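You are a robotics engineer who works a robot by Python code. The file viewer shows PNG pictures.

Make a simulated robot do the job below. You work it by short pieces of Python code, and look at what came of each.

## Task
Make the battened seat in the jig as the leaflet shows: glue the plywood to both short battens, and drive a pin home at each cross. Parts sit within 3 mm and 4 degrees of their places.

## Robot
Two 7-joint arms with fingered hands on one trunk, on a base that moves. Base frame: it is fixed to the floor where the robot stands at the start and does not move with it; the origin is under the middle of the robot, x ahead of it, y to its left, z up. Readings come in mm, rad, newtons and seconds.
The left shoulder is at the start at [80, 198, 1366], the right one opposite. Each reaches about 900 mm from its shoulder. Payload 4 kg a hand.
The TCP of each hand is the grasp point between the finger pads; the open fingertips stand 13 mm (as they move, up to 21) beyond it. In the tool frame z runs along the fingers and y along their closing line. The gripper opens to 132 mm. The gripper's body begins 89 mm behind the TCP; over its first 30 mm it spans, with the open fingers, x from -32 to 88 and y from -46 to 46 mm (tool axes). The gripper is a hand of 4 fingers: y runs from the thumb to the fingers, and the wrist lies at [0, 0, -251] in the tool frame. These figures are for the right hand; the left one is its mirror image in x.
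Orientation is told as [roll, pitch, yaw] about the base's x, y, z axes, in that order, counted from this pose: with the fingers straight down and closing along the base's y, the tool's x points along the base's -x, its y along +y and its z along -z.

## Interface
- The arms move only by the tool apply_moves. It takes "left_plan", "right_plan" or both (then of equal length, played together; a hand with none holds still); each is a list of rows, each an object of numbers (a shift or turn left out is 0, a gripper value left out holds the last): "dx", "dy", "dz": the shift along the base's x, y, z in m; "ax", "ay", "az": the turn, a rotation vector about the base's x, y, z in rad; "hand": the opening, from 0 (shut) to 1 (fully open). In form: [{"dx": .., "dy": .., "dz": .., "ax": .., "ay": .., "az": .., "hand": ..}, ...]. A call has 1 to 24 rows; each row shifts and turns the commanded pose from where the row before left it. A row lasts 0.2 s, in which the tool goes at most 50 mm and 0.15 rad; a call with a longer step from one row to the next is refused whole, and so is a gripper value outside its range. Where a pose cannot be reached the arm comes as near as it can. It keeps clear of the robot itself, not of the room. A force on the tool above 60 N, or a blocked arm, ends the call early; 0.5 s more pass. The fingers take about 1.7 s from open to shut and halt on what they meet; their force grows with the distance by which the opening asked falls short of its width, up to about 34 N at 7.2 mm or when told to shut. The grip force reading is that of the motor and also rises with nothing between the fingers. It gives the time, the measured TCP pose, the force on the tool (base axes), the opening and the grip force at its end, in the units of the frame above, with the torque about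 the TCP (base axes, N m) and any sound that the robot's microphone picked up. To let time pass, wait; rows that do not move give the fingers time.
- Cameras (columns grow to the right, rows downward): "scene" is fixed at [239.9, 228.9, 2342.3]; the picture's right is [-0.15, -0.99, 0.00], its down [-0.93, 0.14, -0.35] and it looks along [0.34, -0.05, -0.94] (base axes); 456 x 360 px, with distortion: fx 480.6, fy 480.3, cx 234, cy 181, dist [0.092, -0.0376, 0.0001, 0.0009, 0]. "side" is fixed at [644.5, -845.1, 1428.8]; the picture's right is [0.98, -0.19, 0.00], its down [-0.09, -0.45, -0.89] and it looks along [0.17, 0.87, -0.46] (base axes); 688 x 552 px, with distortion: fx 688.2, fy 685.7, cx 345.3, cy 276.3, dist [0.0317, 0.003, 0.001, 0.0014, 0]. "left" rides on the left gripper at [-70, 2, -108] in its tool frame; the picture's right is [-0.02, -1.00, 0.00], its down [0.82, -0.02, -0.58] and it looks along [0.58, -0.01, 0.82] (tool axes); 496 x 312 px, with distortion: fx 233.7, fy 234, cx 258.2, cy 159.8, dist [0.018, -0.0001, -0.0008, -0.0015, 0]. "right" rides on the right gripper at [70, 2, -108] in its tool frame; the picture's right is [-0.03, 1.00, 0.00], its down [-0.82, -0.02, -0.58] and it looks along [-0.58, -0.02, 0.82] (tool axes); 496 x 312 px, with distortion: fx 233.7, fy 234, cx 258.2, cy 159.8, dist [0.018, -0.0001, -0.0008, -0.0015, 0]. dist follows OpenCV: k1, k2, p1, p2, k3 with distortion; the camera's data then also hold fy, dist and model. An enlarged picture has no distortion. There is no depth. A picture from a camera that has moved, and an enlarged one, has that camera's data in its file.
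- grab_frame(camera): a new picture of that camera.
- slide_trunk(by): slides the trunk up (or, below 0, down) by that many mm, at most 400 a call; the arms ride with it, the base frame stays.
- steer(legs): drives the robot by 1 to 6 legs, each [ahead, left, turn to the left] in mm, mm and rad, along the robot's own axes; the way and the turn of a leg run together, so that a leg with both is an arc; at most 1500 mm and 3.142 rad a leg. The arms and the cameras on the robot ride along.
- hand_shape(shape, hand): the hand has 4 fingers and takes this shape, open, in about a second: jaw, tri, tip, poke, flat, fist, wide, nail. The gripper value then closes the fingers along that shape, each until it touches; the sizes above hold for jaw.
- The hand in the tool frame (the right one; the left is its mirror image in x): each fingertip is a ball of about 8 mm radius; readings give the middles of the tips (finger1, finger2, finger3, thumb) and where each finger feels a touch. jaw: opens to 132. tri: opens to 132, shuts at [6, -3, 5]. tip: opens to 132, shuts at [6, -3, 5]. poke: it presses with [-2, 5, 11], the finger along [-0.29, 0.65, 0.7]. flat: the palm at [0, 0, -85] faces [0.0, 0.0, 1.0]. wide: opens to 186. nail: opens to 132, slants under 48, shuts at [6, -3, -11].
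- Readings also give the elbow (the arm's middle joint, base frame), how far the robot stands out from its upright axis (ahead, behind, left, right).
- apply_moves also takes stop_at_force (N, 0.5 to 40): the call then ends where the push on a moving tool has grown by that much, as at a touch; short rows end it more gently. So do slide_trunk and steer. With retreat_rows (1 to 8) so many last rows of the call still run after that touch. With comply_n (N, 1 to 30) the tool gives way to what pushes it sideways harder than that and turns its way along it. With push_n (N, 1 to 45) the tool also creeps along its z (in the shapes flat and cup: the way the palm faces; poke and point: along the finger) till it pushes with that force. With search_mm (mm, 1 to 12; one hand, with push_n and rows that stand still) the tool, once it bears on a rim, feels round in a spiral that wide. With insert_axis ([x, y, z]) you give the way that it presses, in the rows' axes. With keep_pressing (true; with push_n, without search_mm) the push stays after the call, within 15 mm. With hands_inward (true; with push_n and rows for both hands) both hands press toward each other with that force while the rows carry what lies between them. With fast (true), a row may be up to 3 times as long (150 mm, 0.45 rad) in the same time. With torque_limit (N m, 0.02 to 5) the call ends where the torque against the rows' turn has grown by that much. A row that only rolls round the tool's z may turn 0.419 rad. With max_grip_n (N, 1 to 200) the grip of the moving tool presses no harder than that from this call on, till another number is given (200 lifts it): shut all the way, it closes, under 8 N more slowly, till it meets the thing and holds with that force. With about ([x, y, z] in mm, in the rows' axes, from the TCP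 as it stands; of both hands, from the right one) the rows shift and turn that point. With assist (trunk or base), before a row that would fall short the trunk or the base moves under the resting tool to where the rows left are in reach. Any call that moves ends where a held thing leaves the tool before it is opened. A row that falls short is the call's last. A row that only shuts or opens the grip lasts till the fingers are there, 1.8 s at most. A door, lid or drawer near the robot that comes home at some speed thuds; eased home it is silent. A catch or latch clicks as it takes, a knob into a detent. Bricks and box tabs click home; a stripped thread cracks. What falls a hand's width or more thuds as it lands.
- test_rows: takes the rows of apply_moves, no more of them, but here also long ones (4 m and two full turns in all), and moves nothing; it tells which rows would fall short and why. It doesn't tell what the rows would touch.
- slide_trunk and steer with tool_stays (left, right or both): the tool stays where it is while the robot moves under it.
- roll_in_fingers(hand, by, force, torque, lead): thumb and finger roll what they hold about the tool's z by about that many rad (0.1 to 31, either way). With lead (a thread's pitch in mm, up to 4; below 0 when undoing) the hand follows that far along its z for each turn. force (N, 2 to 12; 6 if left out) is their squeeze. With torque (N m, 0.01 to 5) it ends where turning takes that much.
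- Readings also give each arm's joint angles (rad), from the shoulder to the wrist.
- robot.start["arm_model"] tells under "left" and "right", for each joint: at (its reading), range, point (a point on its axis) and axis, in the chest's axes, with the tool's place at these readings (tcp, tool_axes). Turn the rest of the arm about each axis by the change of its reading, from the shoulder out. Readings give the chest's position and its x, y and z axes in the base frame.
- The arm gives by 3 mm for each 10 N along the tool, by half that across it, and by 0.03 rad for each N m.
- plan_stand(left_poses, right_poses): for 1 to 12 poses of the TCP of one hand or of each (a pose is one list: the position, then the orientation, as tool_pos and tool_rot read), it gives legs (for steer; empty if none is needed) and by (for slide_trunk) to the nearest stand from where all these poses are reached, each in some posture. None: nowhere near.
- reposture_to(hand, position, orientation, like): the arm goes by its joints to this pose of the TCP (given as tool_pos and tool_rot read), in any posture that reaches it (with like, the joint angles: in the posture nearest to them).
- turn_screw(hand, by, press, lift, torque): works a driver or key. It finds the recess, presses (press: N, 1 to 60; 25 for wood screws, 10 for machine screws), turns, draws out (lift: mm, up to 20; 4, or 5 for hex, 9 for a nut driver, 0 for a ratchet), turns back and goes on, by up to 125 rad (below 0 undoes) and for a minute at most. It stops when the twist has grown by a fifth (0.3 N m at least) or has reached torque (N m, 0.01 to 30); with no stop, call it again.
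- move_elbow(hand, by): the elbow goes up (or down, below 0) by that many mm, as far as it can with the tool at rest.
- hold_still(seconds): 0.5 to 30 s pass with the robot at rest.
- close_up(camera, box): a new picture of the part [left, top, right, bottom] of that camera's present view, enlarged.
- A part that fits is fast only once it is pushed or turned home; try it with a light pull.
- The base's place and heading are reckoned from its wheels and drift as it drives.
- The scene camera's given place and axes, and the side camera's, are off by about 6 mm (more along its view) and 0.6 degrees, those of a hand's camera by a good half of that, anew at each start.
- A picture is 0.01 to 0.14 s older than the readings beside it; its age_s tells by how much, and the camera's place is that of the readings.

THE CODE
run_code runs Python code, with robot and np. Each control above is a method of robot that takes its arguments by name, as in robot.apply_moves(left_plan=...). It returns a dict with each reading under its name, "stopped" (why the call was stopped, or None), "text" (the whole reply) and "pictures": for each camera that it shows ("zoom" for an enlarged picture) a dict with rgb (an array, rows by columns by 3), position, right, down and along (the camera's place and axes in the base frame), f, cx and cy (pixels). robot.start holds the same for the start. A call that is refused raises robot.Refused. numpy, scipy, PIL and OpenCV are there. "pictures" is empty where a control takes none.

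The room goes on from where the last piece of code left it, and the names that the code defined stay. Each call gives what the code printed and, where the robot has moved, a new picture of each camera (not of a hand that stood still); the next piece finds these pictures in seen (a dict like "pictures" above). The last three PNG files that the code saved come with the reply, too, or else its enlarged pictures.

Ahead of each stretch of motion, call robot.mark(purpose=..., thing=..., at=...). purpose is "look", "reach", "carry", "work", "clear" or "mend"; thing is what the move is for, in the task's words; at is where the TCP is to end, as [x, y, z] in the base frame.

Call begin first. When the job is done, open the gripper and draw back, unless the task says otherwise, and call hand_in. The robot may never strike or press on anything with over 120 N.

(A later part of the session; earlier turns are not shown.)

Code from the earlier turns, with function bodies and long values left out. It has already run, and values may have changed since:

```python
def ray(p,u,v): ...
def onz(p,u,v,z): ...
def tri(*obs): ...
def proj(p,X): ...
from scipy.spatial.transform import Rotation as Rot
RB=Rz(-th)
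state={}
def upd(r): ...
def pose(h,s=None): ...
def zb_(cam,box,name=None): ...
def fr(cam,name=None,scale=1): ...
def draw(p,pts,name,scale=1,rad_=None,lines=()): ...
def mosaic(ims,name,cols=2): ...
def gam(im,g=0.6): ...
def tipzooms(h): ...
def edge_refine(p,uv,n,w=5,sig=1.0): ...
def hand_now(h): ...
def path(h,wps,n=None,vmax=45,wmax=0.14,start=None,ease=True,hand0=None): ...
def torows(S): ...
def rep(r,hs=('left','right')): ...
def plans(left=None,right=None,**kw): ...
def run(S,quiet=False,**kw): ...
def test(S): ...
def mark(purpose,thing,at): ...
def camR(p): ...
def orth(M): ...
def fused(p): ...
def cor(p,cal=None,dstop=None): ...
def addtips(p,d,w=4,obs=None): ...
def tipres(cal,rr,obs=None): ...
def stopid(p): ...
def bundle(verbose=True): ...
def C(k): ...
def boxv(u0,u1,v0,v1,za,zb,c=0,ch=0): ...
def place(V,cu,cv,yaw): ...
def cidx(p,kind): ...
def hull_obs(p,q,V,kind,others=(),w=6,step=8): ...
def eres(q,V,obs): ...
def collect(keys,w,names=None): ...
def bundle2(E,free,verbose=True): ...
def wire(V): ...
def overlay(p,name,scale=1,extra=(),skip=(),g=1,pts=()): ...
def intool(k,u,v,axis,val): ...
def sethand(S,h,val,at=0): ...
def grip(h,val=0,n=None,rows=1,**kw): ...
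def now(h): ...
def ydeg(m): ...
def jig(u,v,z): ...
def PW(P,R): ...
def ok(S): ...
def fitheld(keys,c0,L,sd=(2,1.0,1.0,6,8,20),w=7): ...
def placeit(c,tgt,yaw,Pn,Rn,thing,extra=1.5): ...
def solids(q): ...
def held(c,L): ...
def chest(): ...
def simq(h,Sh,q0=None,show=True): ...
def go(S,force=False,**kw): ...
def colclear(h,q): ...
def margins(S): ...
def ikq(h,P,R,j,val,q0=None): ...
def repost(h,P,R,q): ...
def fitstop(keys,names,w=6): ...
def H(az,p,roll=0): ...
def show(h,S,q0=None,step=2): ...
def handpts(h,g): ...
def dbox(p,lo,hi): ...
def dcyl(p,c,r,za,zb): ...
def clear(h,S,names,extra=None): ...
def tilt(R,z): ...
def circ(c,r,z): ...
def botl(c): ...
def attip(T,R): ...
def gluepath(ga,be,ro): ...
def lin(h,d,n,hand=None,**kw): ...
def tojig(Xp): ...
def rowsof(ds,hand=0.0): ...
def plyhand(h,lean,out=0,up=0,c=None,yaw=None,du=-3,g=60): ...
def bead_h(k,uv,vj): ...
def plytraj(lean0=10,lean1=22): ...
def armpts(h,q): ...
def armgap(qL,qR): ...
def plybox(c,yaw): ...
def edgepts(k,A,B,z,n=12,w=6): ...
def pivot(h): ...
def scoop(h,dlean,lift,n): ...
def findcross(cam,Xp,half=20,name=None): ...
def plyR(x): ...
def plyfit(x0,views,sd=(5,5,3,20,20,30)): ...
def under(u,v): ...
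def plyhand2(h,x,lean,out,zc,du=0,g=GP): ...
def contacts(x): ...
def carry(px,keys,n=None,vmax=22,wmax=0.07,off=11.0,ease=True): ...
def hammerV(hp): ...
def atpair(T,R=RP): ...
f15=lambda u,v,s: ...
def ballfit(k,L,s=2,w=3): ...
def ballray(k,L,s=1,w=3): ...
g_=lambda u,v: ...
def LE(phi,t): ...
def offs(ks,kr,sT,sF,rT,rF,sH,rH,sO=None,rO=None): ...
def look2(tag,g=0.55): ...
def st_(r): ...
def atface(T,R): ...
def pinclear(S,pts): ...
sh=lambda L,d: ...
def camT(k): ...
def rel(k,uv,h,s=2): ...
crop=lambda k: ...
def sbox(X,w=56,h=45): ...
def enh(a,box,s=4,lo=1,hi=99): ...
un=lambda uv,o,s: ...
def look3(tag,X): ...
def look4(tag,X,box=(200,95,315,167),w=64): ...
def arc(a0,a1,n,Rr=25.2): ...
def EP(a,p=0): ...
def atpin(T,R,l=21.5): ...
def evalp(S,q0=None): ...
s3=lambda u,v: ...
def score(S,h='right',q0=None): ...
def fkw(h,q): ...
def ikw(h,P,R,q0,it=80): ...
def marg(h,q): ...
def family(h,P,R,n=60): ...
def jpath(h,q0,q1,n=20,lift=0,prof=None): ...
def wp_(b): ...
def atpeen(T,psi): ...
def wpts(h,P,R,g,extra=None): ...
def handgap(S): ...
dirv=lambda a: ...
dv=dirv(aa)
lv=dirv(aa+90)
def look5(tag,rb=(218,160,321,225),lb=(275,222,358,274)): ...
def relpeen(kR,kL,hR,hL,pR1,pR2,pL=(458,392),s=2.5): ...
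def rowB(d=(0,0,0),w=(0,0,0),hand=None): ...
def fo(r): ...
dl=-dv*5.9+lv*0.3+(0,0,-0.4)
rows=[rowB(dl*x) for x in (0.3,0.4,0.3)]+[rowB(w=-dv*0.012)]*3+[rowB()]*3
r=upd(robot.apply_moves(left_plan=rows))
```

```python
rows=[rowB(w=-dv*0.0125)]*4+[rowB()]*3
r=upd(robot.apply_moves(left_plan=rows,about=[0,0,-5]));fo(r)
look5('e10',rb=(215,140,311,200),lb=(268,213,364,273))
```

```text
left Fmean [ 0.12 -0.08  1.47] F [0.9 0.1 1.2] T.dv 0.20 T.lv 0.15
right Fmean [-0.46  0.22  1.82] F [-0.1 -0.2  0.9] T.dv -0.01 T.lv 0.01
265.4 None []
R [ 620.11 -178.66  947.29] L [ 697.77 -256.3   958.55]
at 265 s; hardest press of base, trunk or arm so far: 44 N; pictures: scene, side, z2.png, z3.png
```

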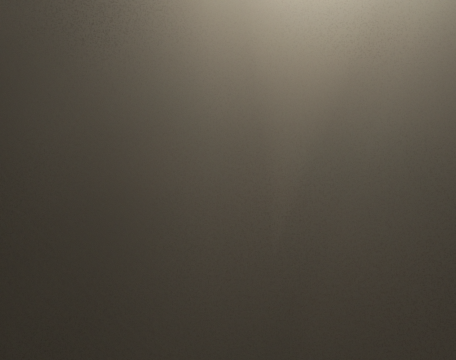

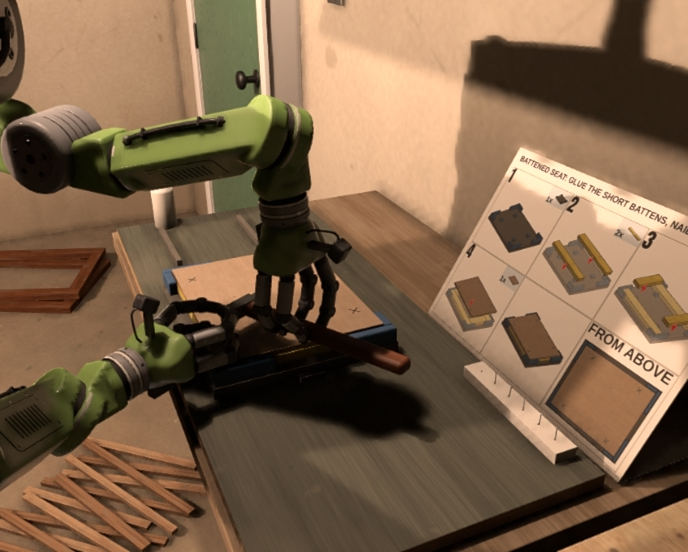

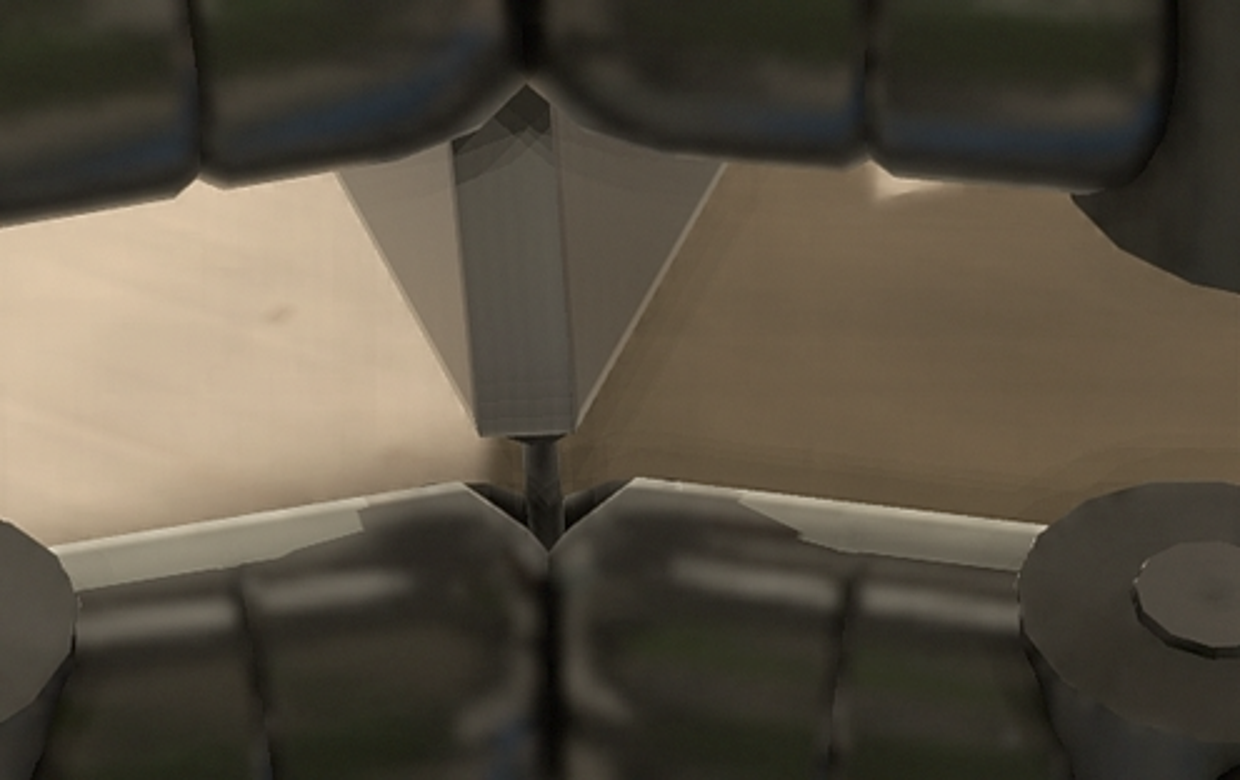

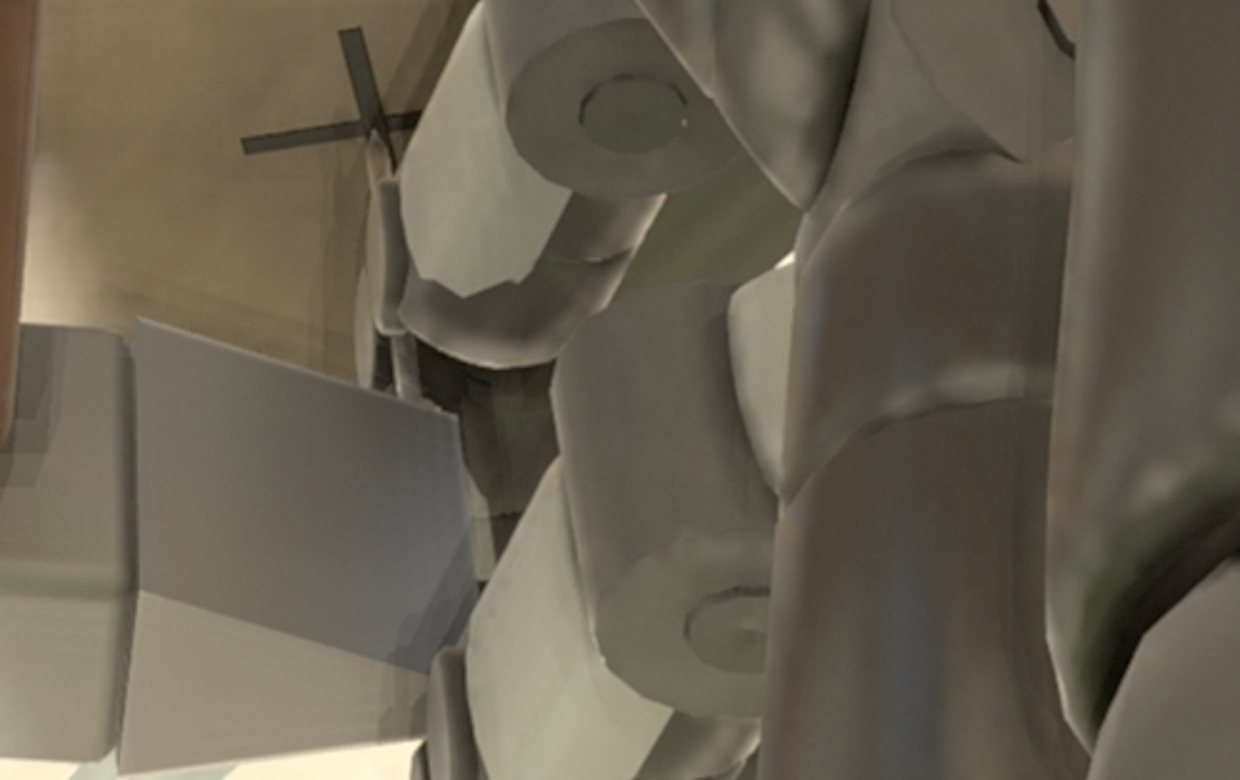

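```python
rows=[rowB(d=-lv*0.15+(0,0,-0.2),w=-dv*0.013-lv*0.011)]*4+[rowB()]*3
r=upd(robot.apply_moves(left_plan=rows,about=[0,0,-5]));fo(r)
look5('e11',rb=(215,140,311,200),lb=(268,218,364,278))
```

```text
left Fmean [-0.5  -0.01  3.74] F [-0.7  0.6  3.3] T.dv 0.45 T.lv 0.25
right Fmean [0.27 0.02 1.02] F [-0.1 -0.6  1.3] T.dv -0.01 T.lv 0.01
267.1 None []
R [ 619.59 -176.87  947.87] L [ 697.39 -256.39  958.84]
at 267 s; hardest press of base, trunk or arm so far: 44 N; pictures: scene, right, side, z2.png, z3.png
```

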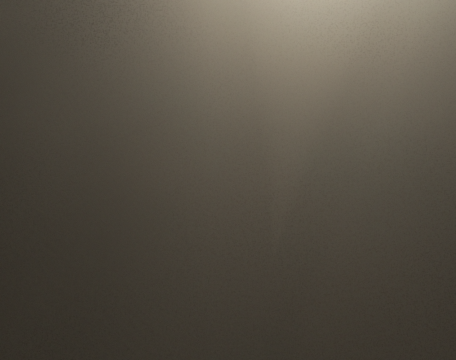

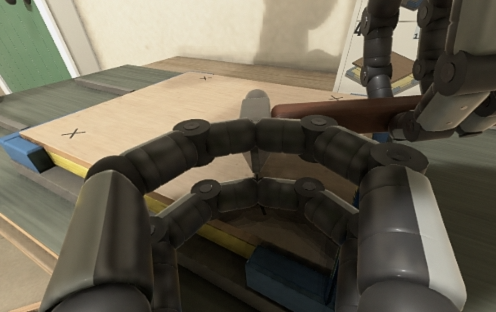

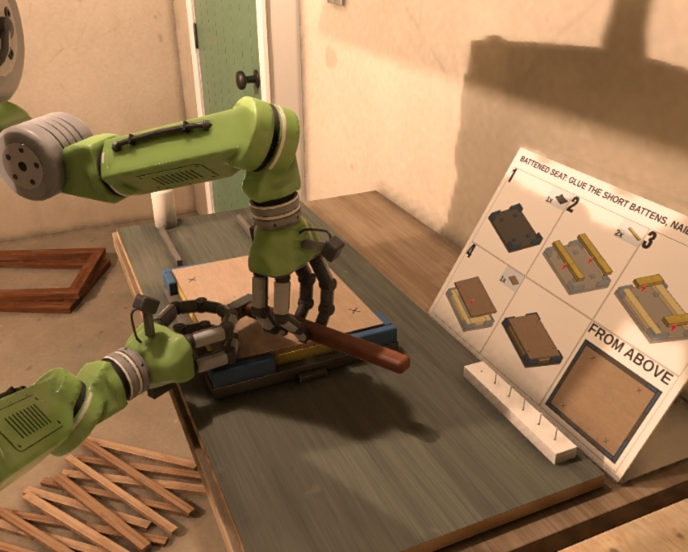

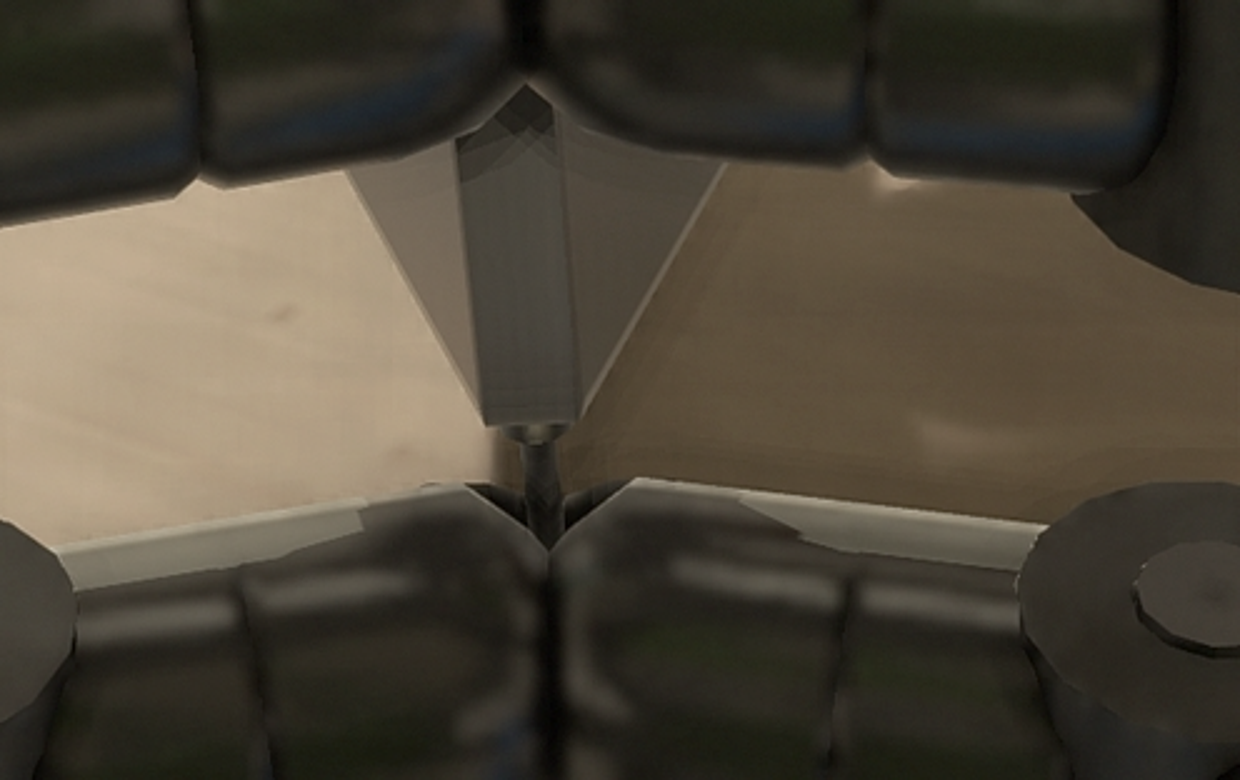

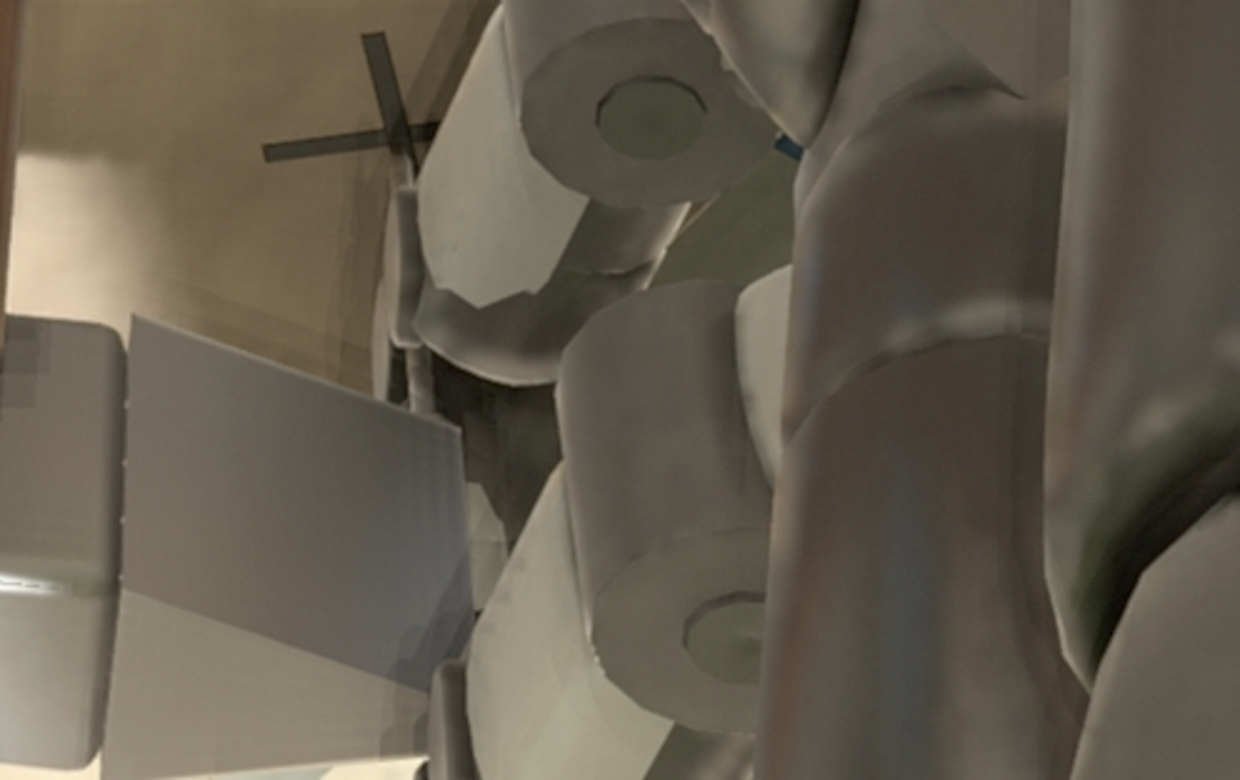

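```python
from scipy.optimize import least_squares
# reference corners (unloaded, hanging) from picture Le8
ref={'eb':((458,392),(104.4,-43,17.0)),'bb':((145,307),(95.9,-21,16.7)),'bt':((158,577),(96.3,-21,-2.3)),'et':((497,661),(104.8,-43,-2.0)),'bf':((137,750),(117.3,-21,-1.7))}
REFP={}
for k,(uv,X) in ref.items():
    q=C('Le8');o,d=ray(q,*f15(*uv,2.5));P,R=q['toolf'];o=R.T@(o-P);d=R.T@d;X=np.array(X);REFP[k]=o+d*((X-o)@d)/(d@d)
print(REFP)
def hamfit(key,obs,s=2.5):
    q=C(key);P,R=q['toolf'];c=np.array([0,0,6.])
    def res(x):
        Rr=Rot.from_rotvec(x[:3]).as_matrix();o=[]
        for k,uv in obs.items(): o+=list(proj(q,P+R@(c+x[3:]+Rr@(REFP[k]-c)))-np.array(f15(*uv,s)))
        return np.r_[o,x[3:]*1.0]
    x=least_squares(res,np.zeros(6)).x;Rr=Rot.from_rotvec(x[:3]).as_matrix()
    Rw=R@Rr
    print('in-grip rot deg',np.round(np.degrees(x[:3]),1),'t',np.round(x[3:],1),'res',np.round(np.abs(res(x)).max(),2))
    print('world tilt vs hanging ref (about dv, lv, z) deg',np.round(np.degrees([Rot.from_matrix(Rw@C('Le8')['toolf'][1].T).as_rotvec()@a for a in (dv,lv,np.array([0,0,1.]))]),1))
    return x
hamfit('Le9',{'eb':(461,420),'bb':(143,333),'bt':(154,603),'bf':(133,776)})
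hamfit('Le10',{'eb':(457,415),'bb':(137,318),'bt':(140,590),'bf':(118,773)})
hamfit('Le11',{'eb':(461,430),'bb':(133,313),'bt':(121,590)})
```

```text
{'eb': array([104.5 , -42.77,  16.94]), 'bb': array([ 95.85, -20.73,  16.8 ]), 'bt': array([ 96.64, -20.2 ,  -2.66]), 'et': array([105.28, -42.3 ,  -2.49]), 'bf': array([117.34, -20.5 ,  -1.67])}
in-grip rot deg [ 0.7  0.5 -0. ] t [ 0.5  0.2 -0.4] res 0.74
world tilt vs hanging ref (about dv, lv, z) deg [-1.3  0.8  0.3]
in-grip rot deg [1.8 2.3 0.5] t [ 0.6  0.2 -0.5] res 0.72
world tilt vs hanging ref (about dv, lv, z) deg [-1.9  1.7 -0.2]
in-grip rot deg [4.4 4.6 0.7] t [ 0.1  0.7 -0.6] res 0.66
world tilt vs hanging ref (about dv, lv, z) deg [-2.1  2.  -0.6]
at 267 s; hardest press of base, trunk or arm so far: 44 N; pictures: none, as the robot has not moved
```

```python
rows=[rowB(d=-dv*0.4+(0,0,-0.55),w=-dv*0.010-lv*0.016)]*4+[rowB()]*3
r=upd(robot.apply_moves(left_plan=rows,about=[0,0,-5]));fo(r)
look5('e12',rb=(215,140,311,200),lb=(268,223,364,283))
```

```text
left Fmean [-0.08 -0.16  6.8 ] F [-0.4 -0.1  7. ] T.dv 0.77 T.lv 0.26
right Fmean [0.48 0.47 0.36] F [0.1 0.2 0.3] T.dv 0.03 T.lv 0.00
268.7 None []
R [ 618.77 -176.87  948.48] L [ 696.39 -257.67  958.33]
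at 269 s; hardest press of base, trunk or arm so far: 44 N; pictures: scene, left, side, z2.png, z3.png
```

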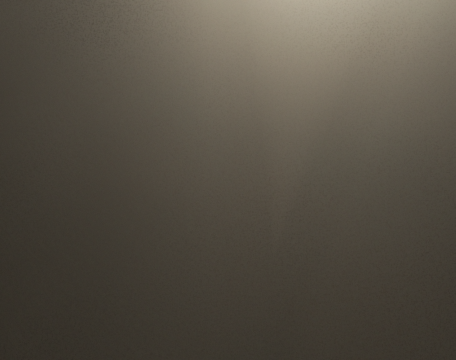

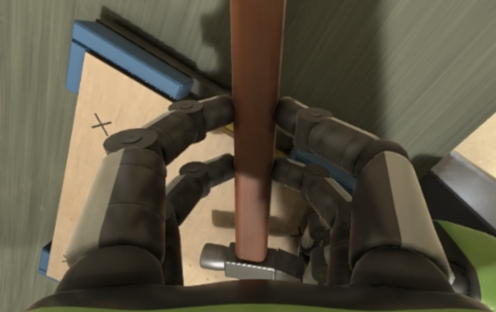

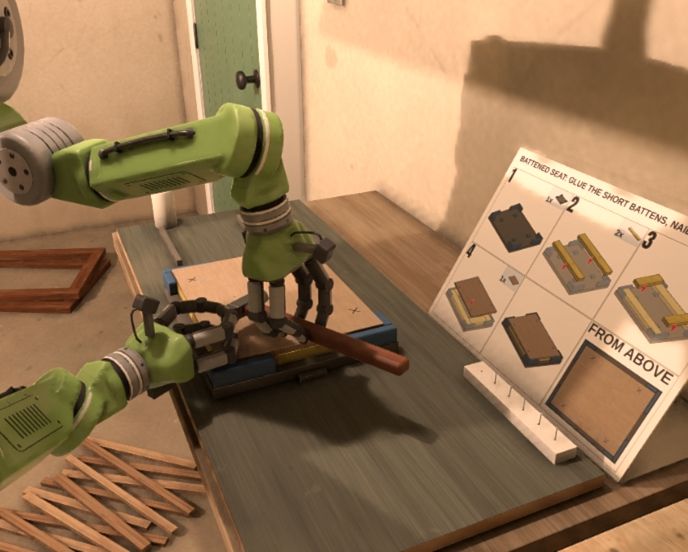

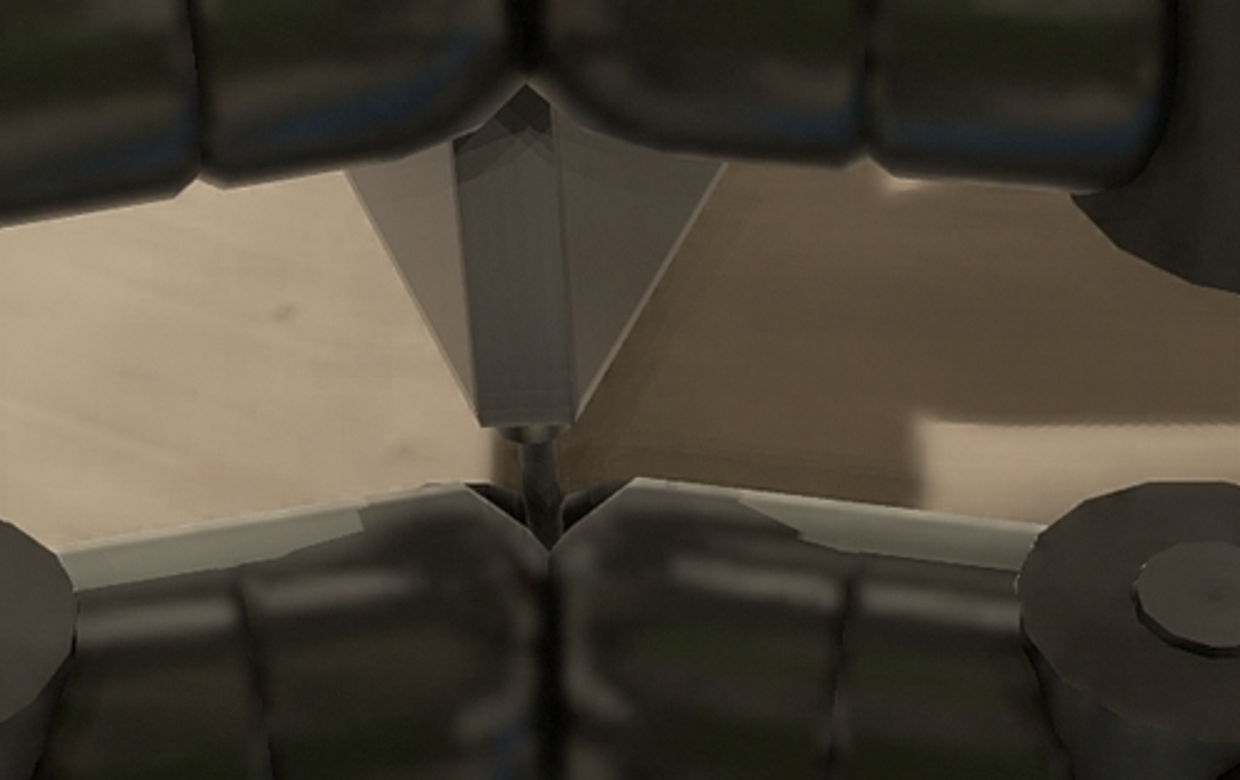

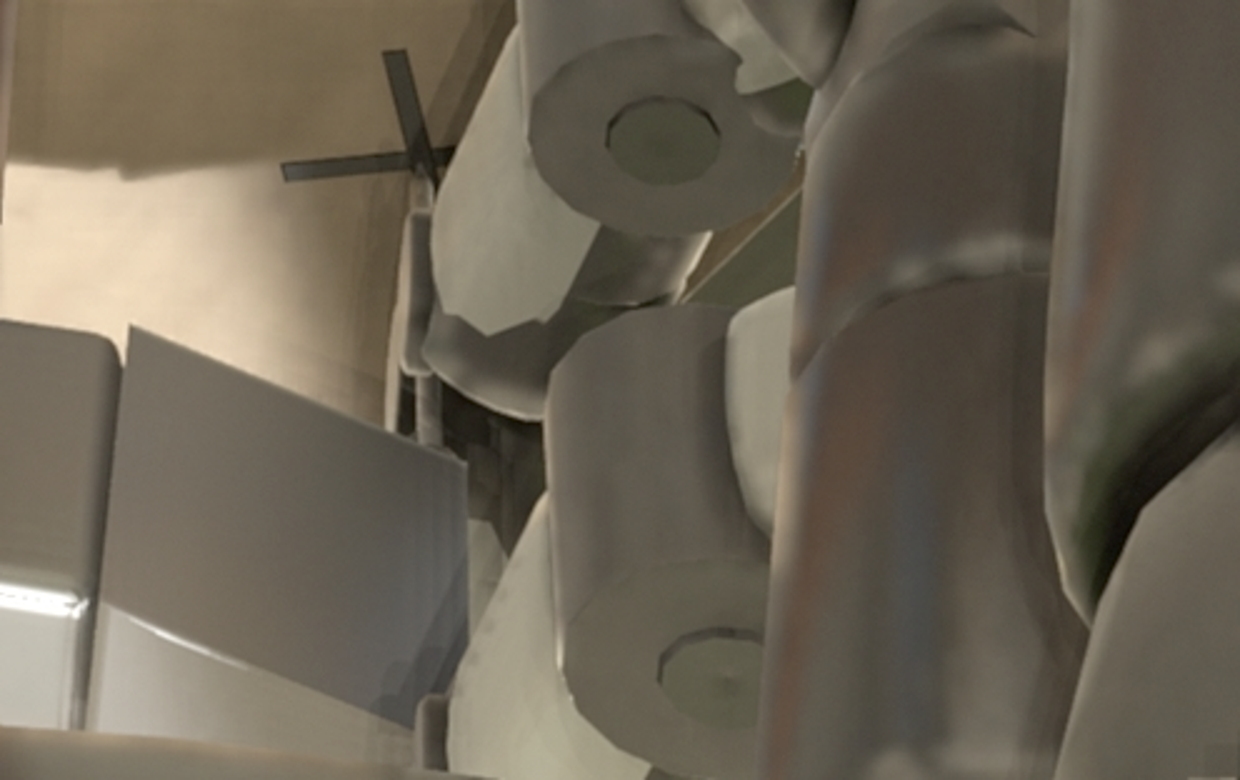

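```python
hamfit('Le12',{'eb':(466,464),'bb':(130,323),'bt':(102,602)})
print(state['left_touch'],state['left_fingertips'],state['left_finger_gap'],state['left_grasp_force'],state['left_joint angles'])
print(np.round(RB@np.array(state['left_torque']),2))
```

```text
in-grip rot deg [7.2 7.3 1.1] t [ 0.   0.5 -0.4] res 0.49
world tilt vs hanging ref (about dv, lv, z) deg [-1.4  1.4 -1.4]
[[-19.2, 14.5, 5.0], [18.4, 14.1, 2.9], [18.2, -9.7, 1.9], [-18.8, -11.2, 5.3]] [[-18.6, 18.3, 5.7], [18.2, 18.3, 3.7], [18.1, -13.6, 2.2], [-19.2, -14.9, 4.2]] 20.3 34.3 [-0.794, -0.442, 1.485, 0.822, 0.597, -2.063, 1.941]
[ 0.56  0.59 -0.02]
at 269 s; hardest press of base, trunk or arm so far: 44 N; pictures: none, as the robot has not moved
```

```python
rows=[rowB(d=-dv*0.45-lv*0.1+(0,0,-0.55),w=-dv*0.011-lv*0.016)]*4+[rowB()]*3
r=upd(robot.apply_moves(left_plan=rows,about=[0,0,-5]));fo(r)
look5('e13',rb=(215,140,311,200),lb=(268,230,364,290))
print(r['left_touch'],r['left_fingertips'],r['left_finger_gap'])
```

```text
left Fmean [0.08 0.08 8.07] F [0.7 0.2 8.5] T.dv 0.95 T.lv 0.38
right Fmean [ 0.25 -0.09 -0.12] F [ 0.3 -0.8  0.1] T.dv 0.00 T.lv -0.03
270.2 None []
R [ 618.62 -177.03  948.43] L [ 694.43 -259.77  955.88]
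[[-17.9, 14.4, 4.2], [18.5, 14.5, 2.3], [17.4, -9.9, 2.1], [-17.4, -10.7, 4.8]] [[-18.6, 18.3, 5.7], [18.2, 18.3, 3.7], [17.5, -13.4, 1.0], [-18.5, -14.9, 3.2]] 20.4
at 270 s; hardest press of base, trunk or arm so far: 44 N; pictures: scene, right, left, side, z2.png, z3.png
```

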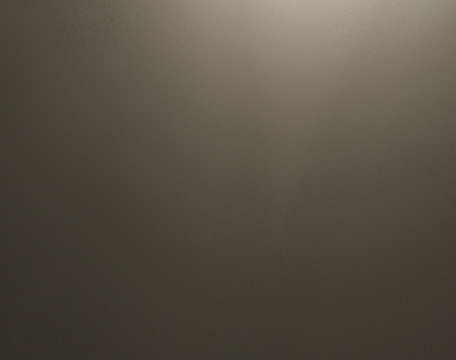

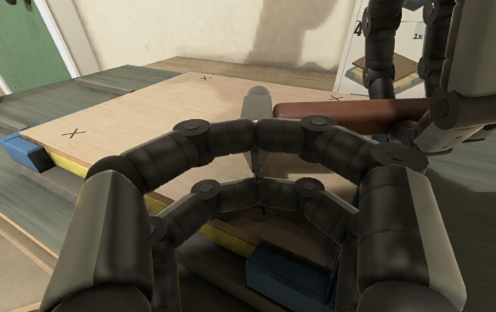

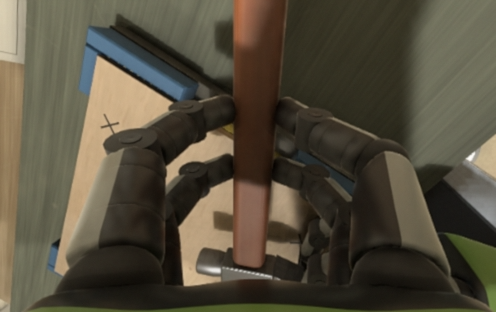

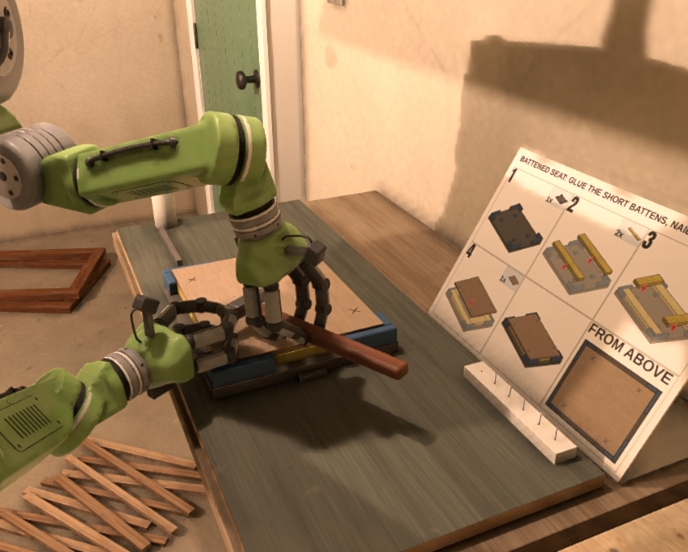

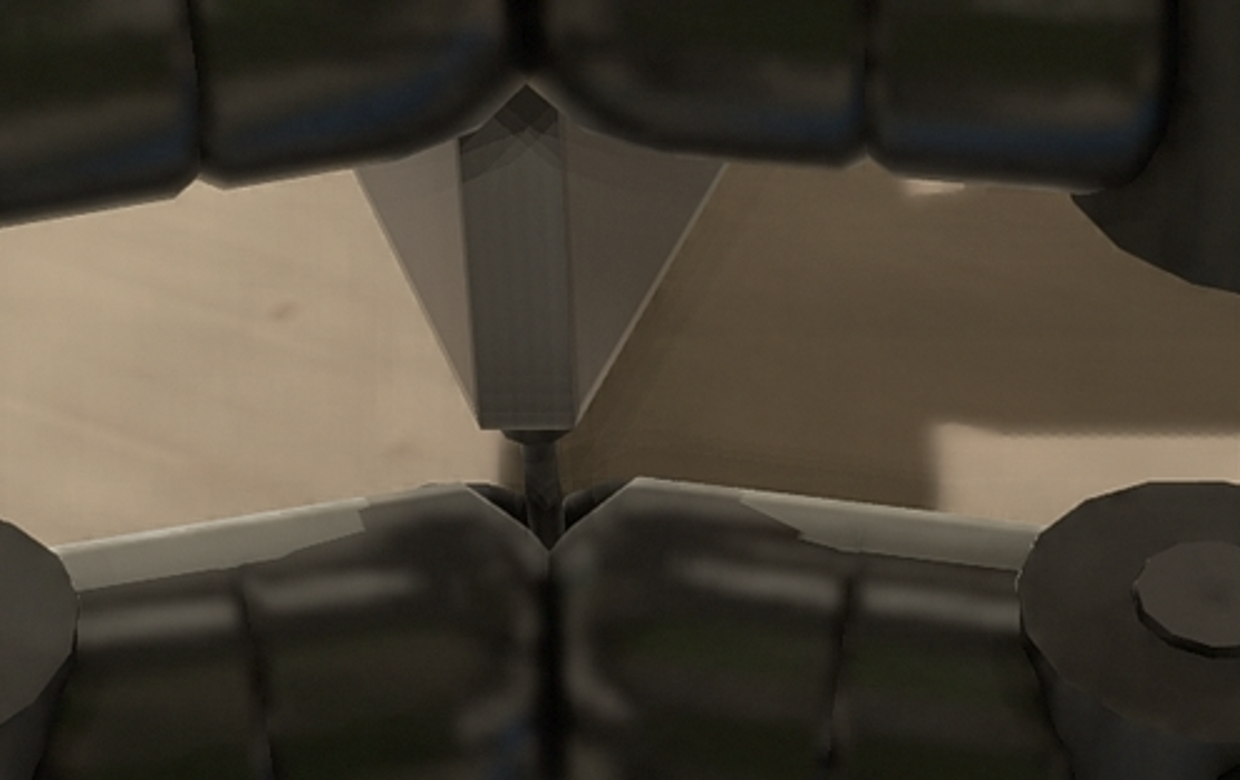

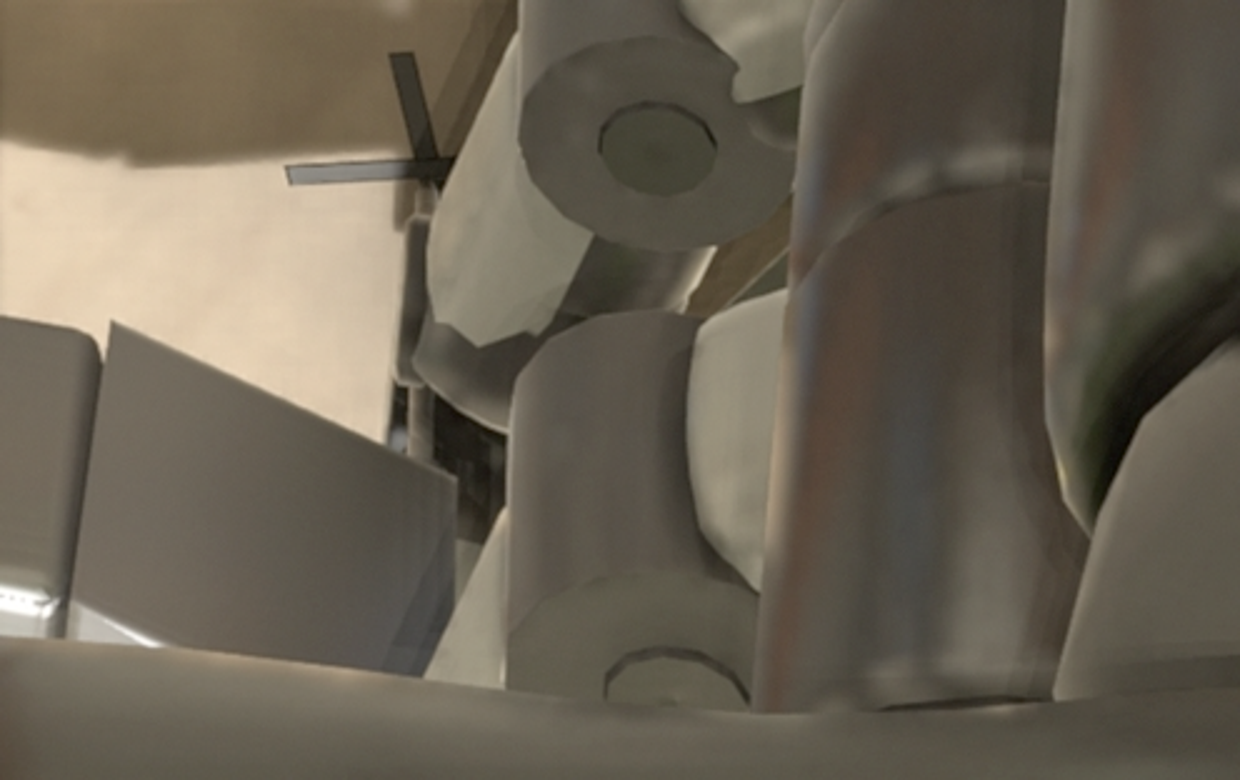

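```python
mark('work','press the peen onto pin 1 with the upper fingers',pose('right')[0]+(0,0,-3))
rows=[rowB(d=(0,0,-0.75))]*4+[rowB()]*3
r=upd(robot.apply_moves(right_plan=rows));fo(r)
look5('e14',rb=(215,140,311,200),lb=(268,230,364,290));st_(r)
```

```text
left Fmean [1.2  0.22 7.96] F [0.9 0.3 8. ] T.dv 0.91 T.lv 0.35
right Fmean [-0.82 -0.49  7.86] F [-1.  -0.7  8. ] T.dv 0.01 T.lv 0.07
271.7 None []
R [ 618.8  -178.05  947.46] L [ 693.93 -259.12  956.09]
271.7 gap 0.0 grip 4.7 [[18.1, 6.5, -11.0], [-18.9, 6.7, -11.2], [-18.6, -5.9, -11.3], [18.5, -5.9, -11.2]] [None, [-20.2, 0.5, -3.6], [-18.3, -0.6, -4.9], None]
at 272 s; hardest press of base, trunk or arm so far: 44 N; pictures: scene, right, side, z2.png, z3.png
```

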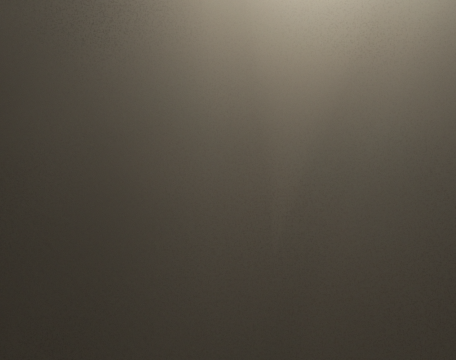

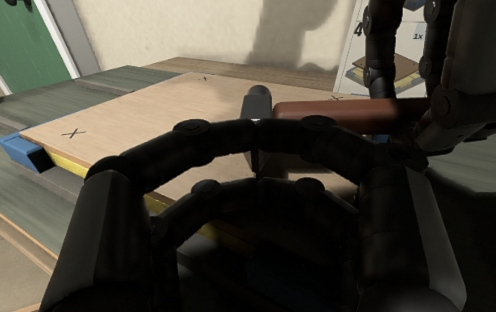

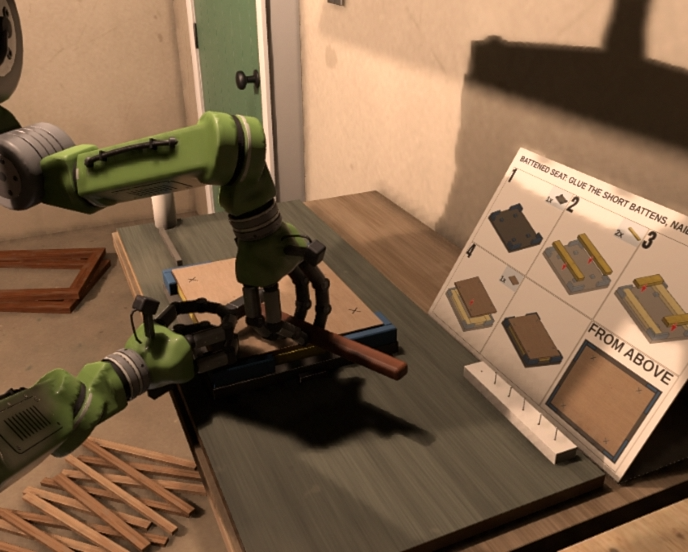

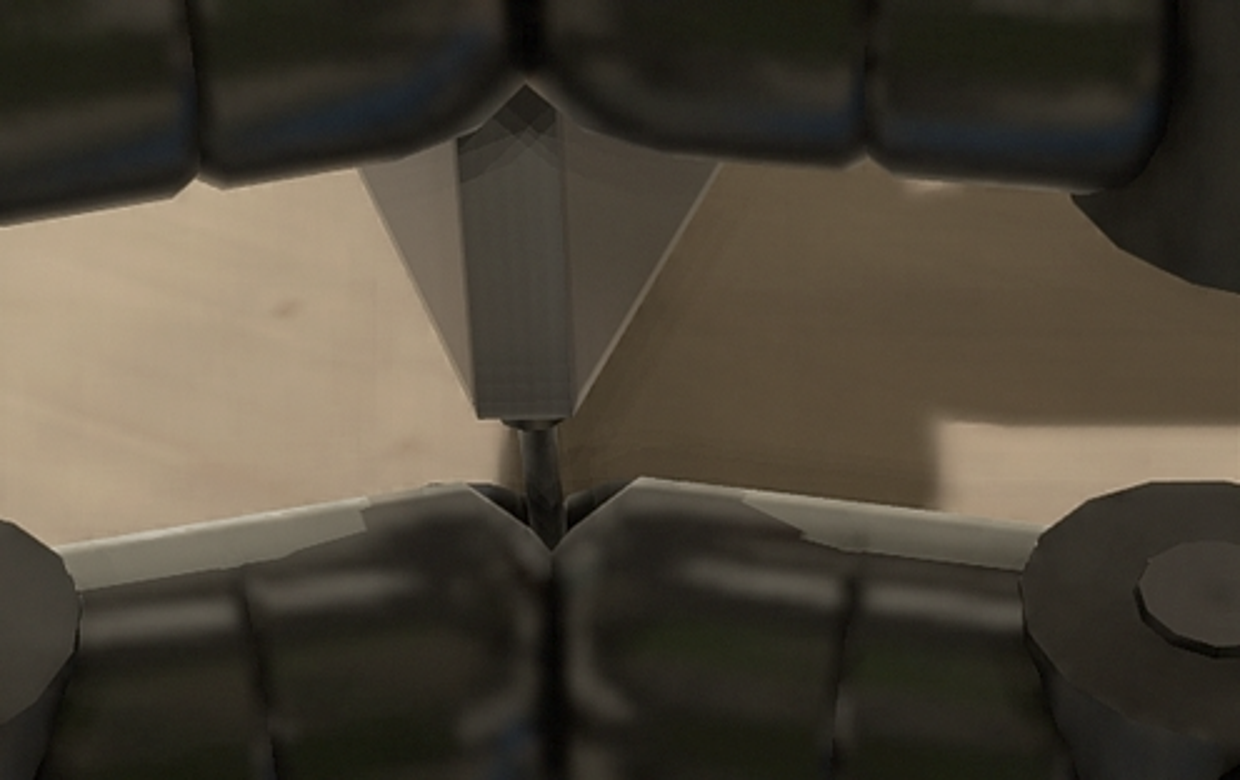

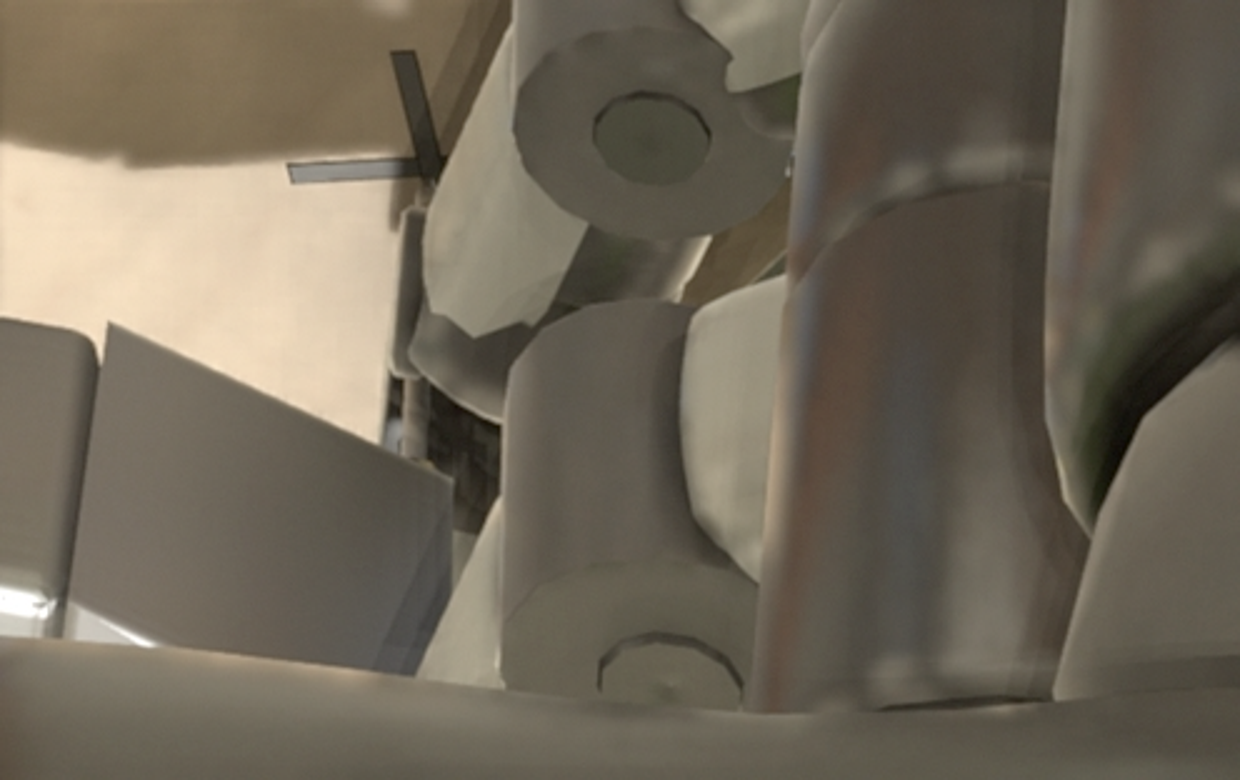

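```python
rows=[rowB(d=(0,0,-0.55)-dv*0.08)]*4+[rowB()]*3
r=upd(robot.apply_moves(right_plan=rows));fo(r)
look5('e15',rb=(215,140,311,200),lb=(268,230,364,290));st_(r)
```

```text
left Fmean [1.02 0.84 6.99] F [1.2 1.5 7.2] T.dv 0.89 T.lv 0.37
right Fmean [ 0.15 -1.17 10.08] F [-0.4 -1.5  9.2] T.dv -0.06 T.lv 0.02
273.4 None []
R [ 618.26 -178.03  946.23] L [ 693.48 -258.44  956.59]
273.4 gap 0.0 grip 5.2 [[18.1, 6.5, -11.0], [-17.4, 5.7, -9.6], [-18.9, -5.5, -10.7], [18.4, -5.4, -10.8]] [None, [-18.8, 1.2, -3.9], [-17.2, -0.8, -3.6], [15.7, -1.4, -9.3]]
at 273 s; hardest press of base, trunk or arm so far: 44 N; pictures: scene, right, side, z2.png, z3.png
```

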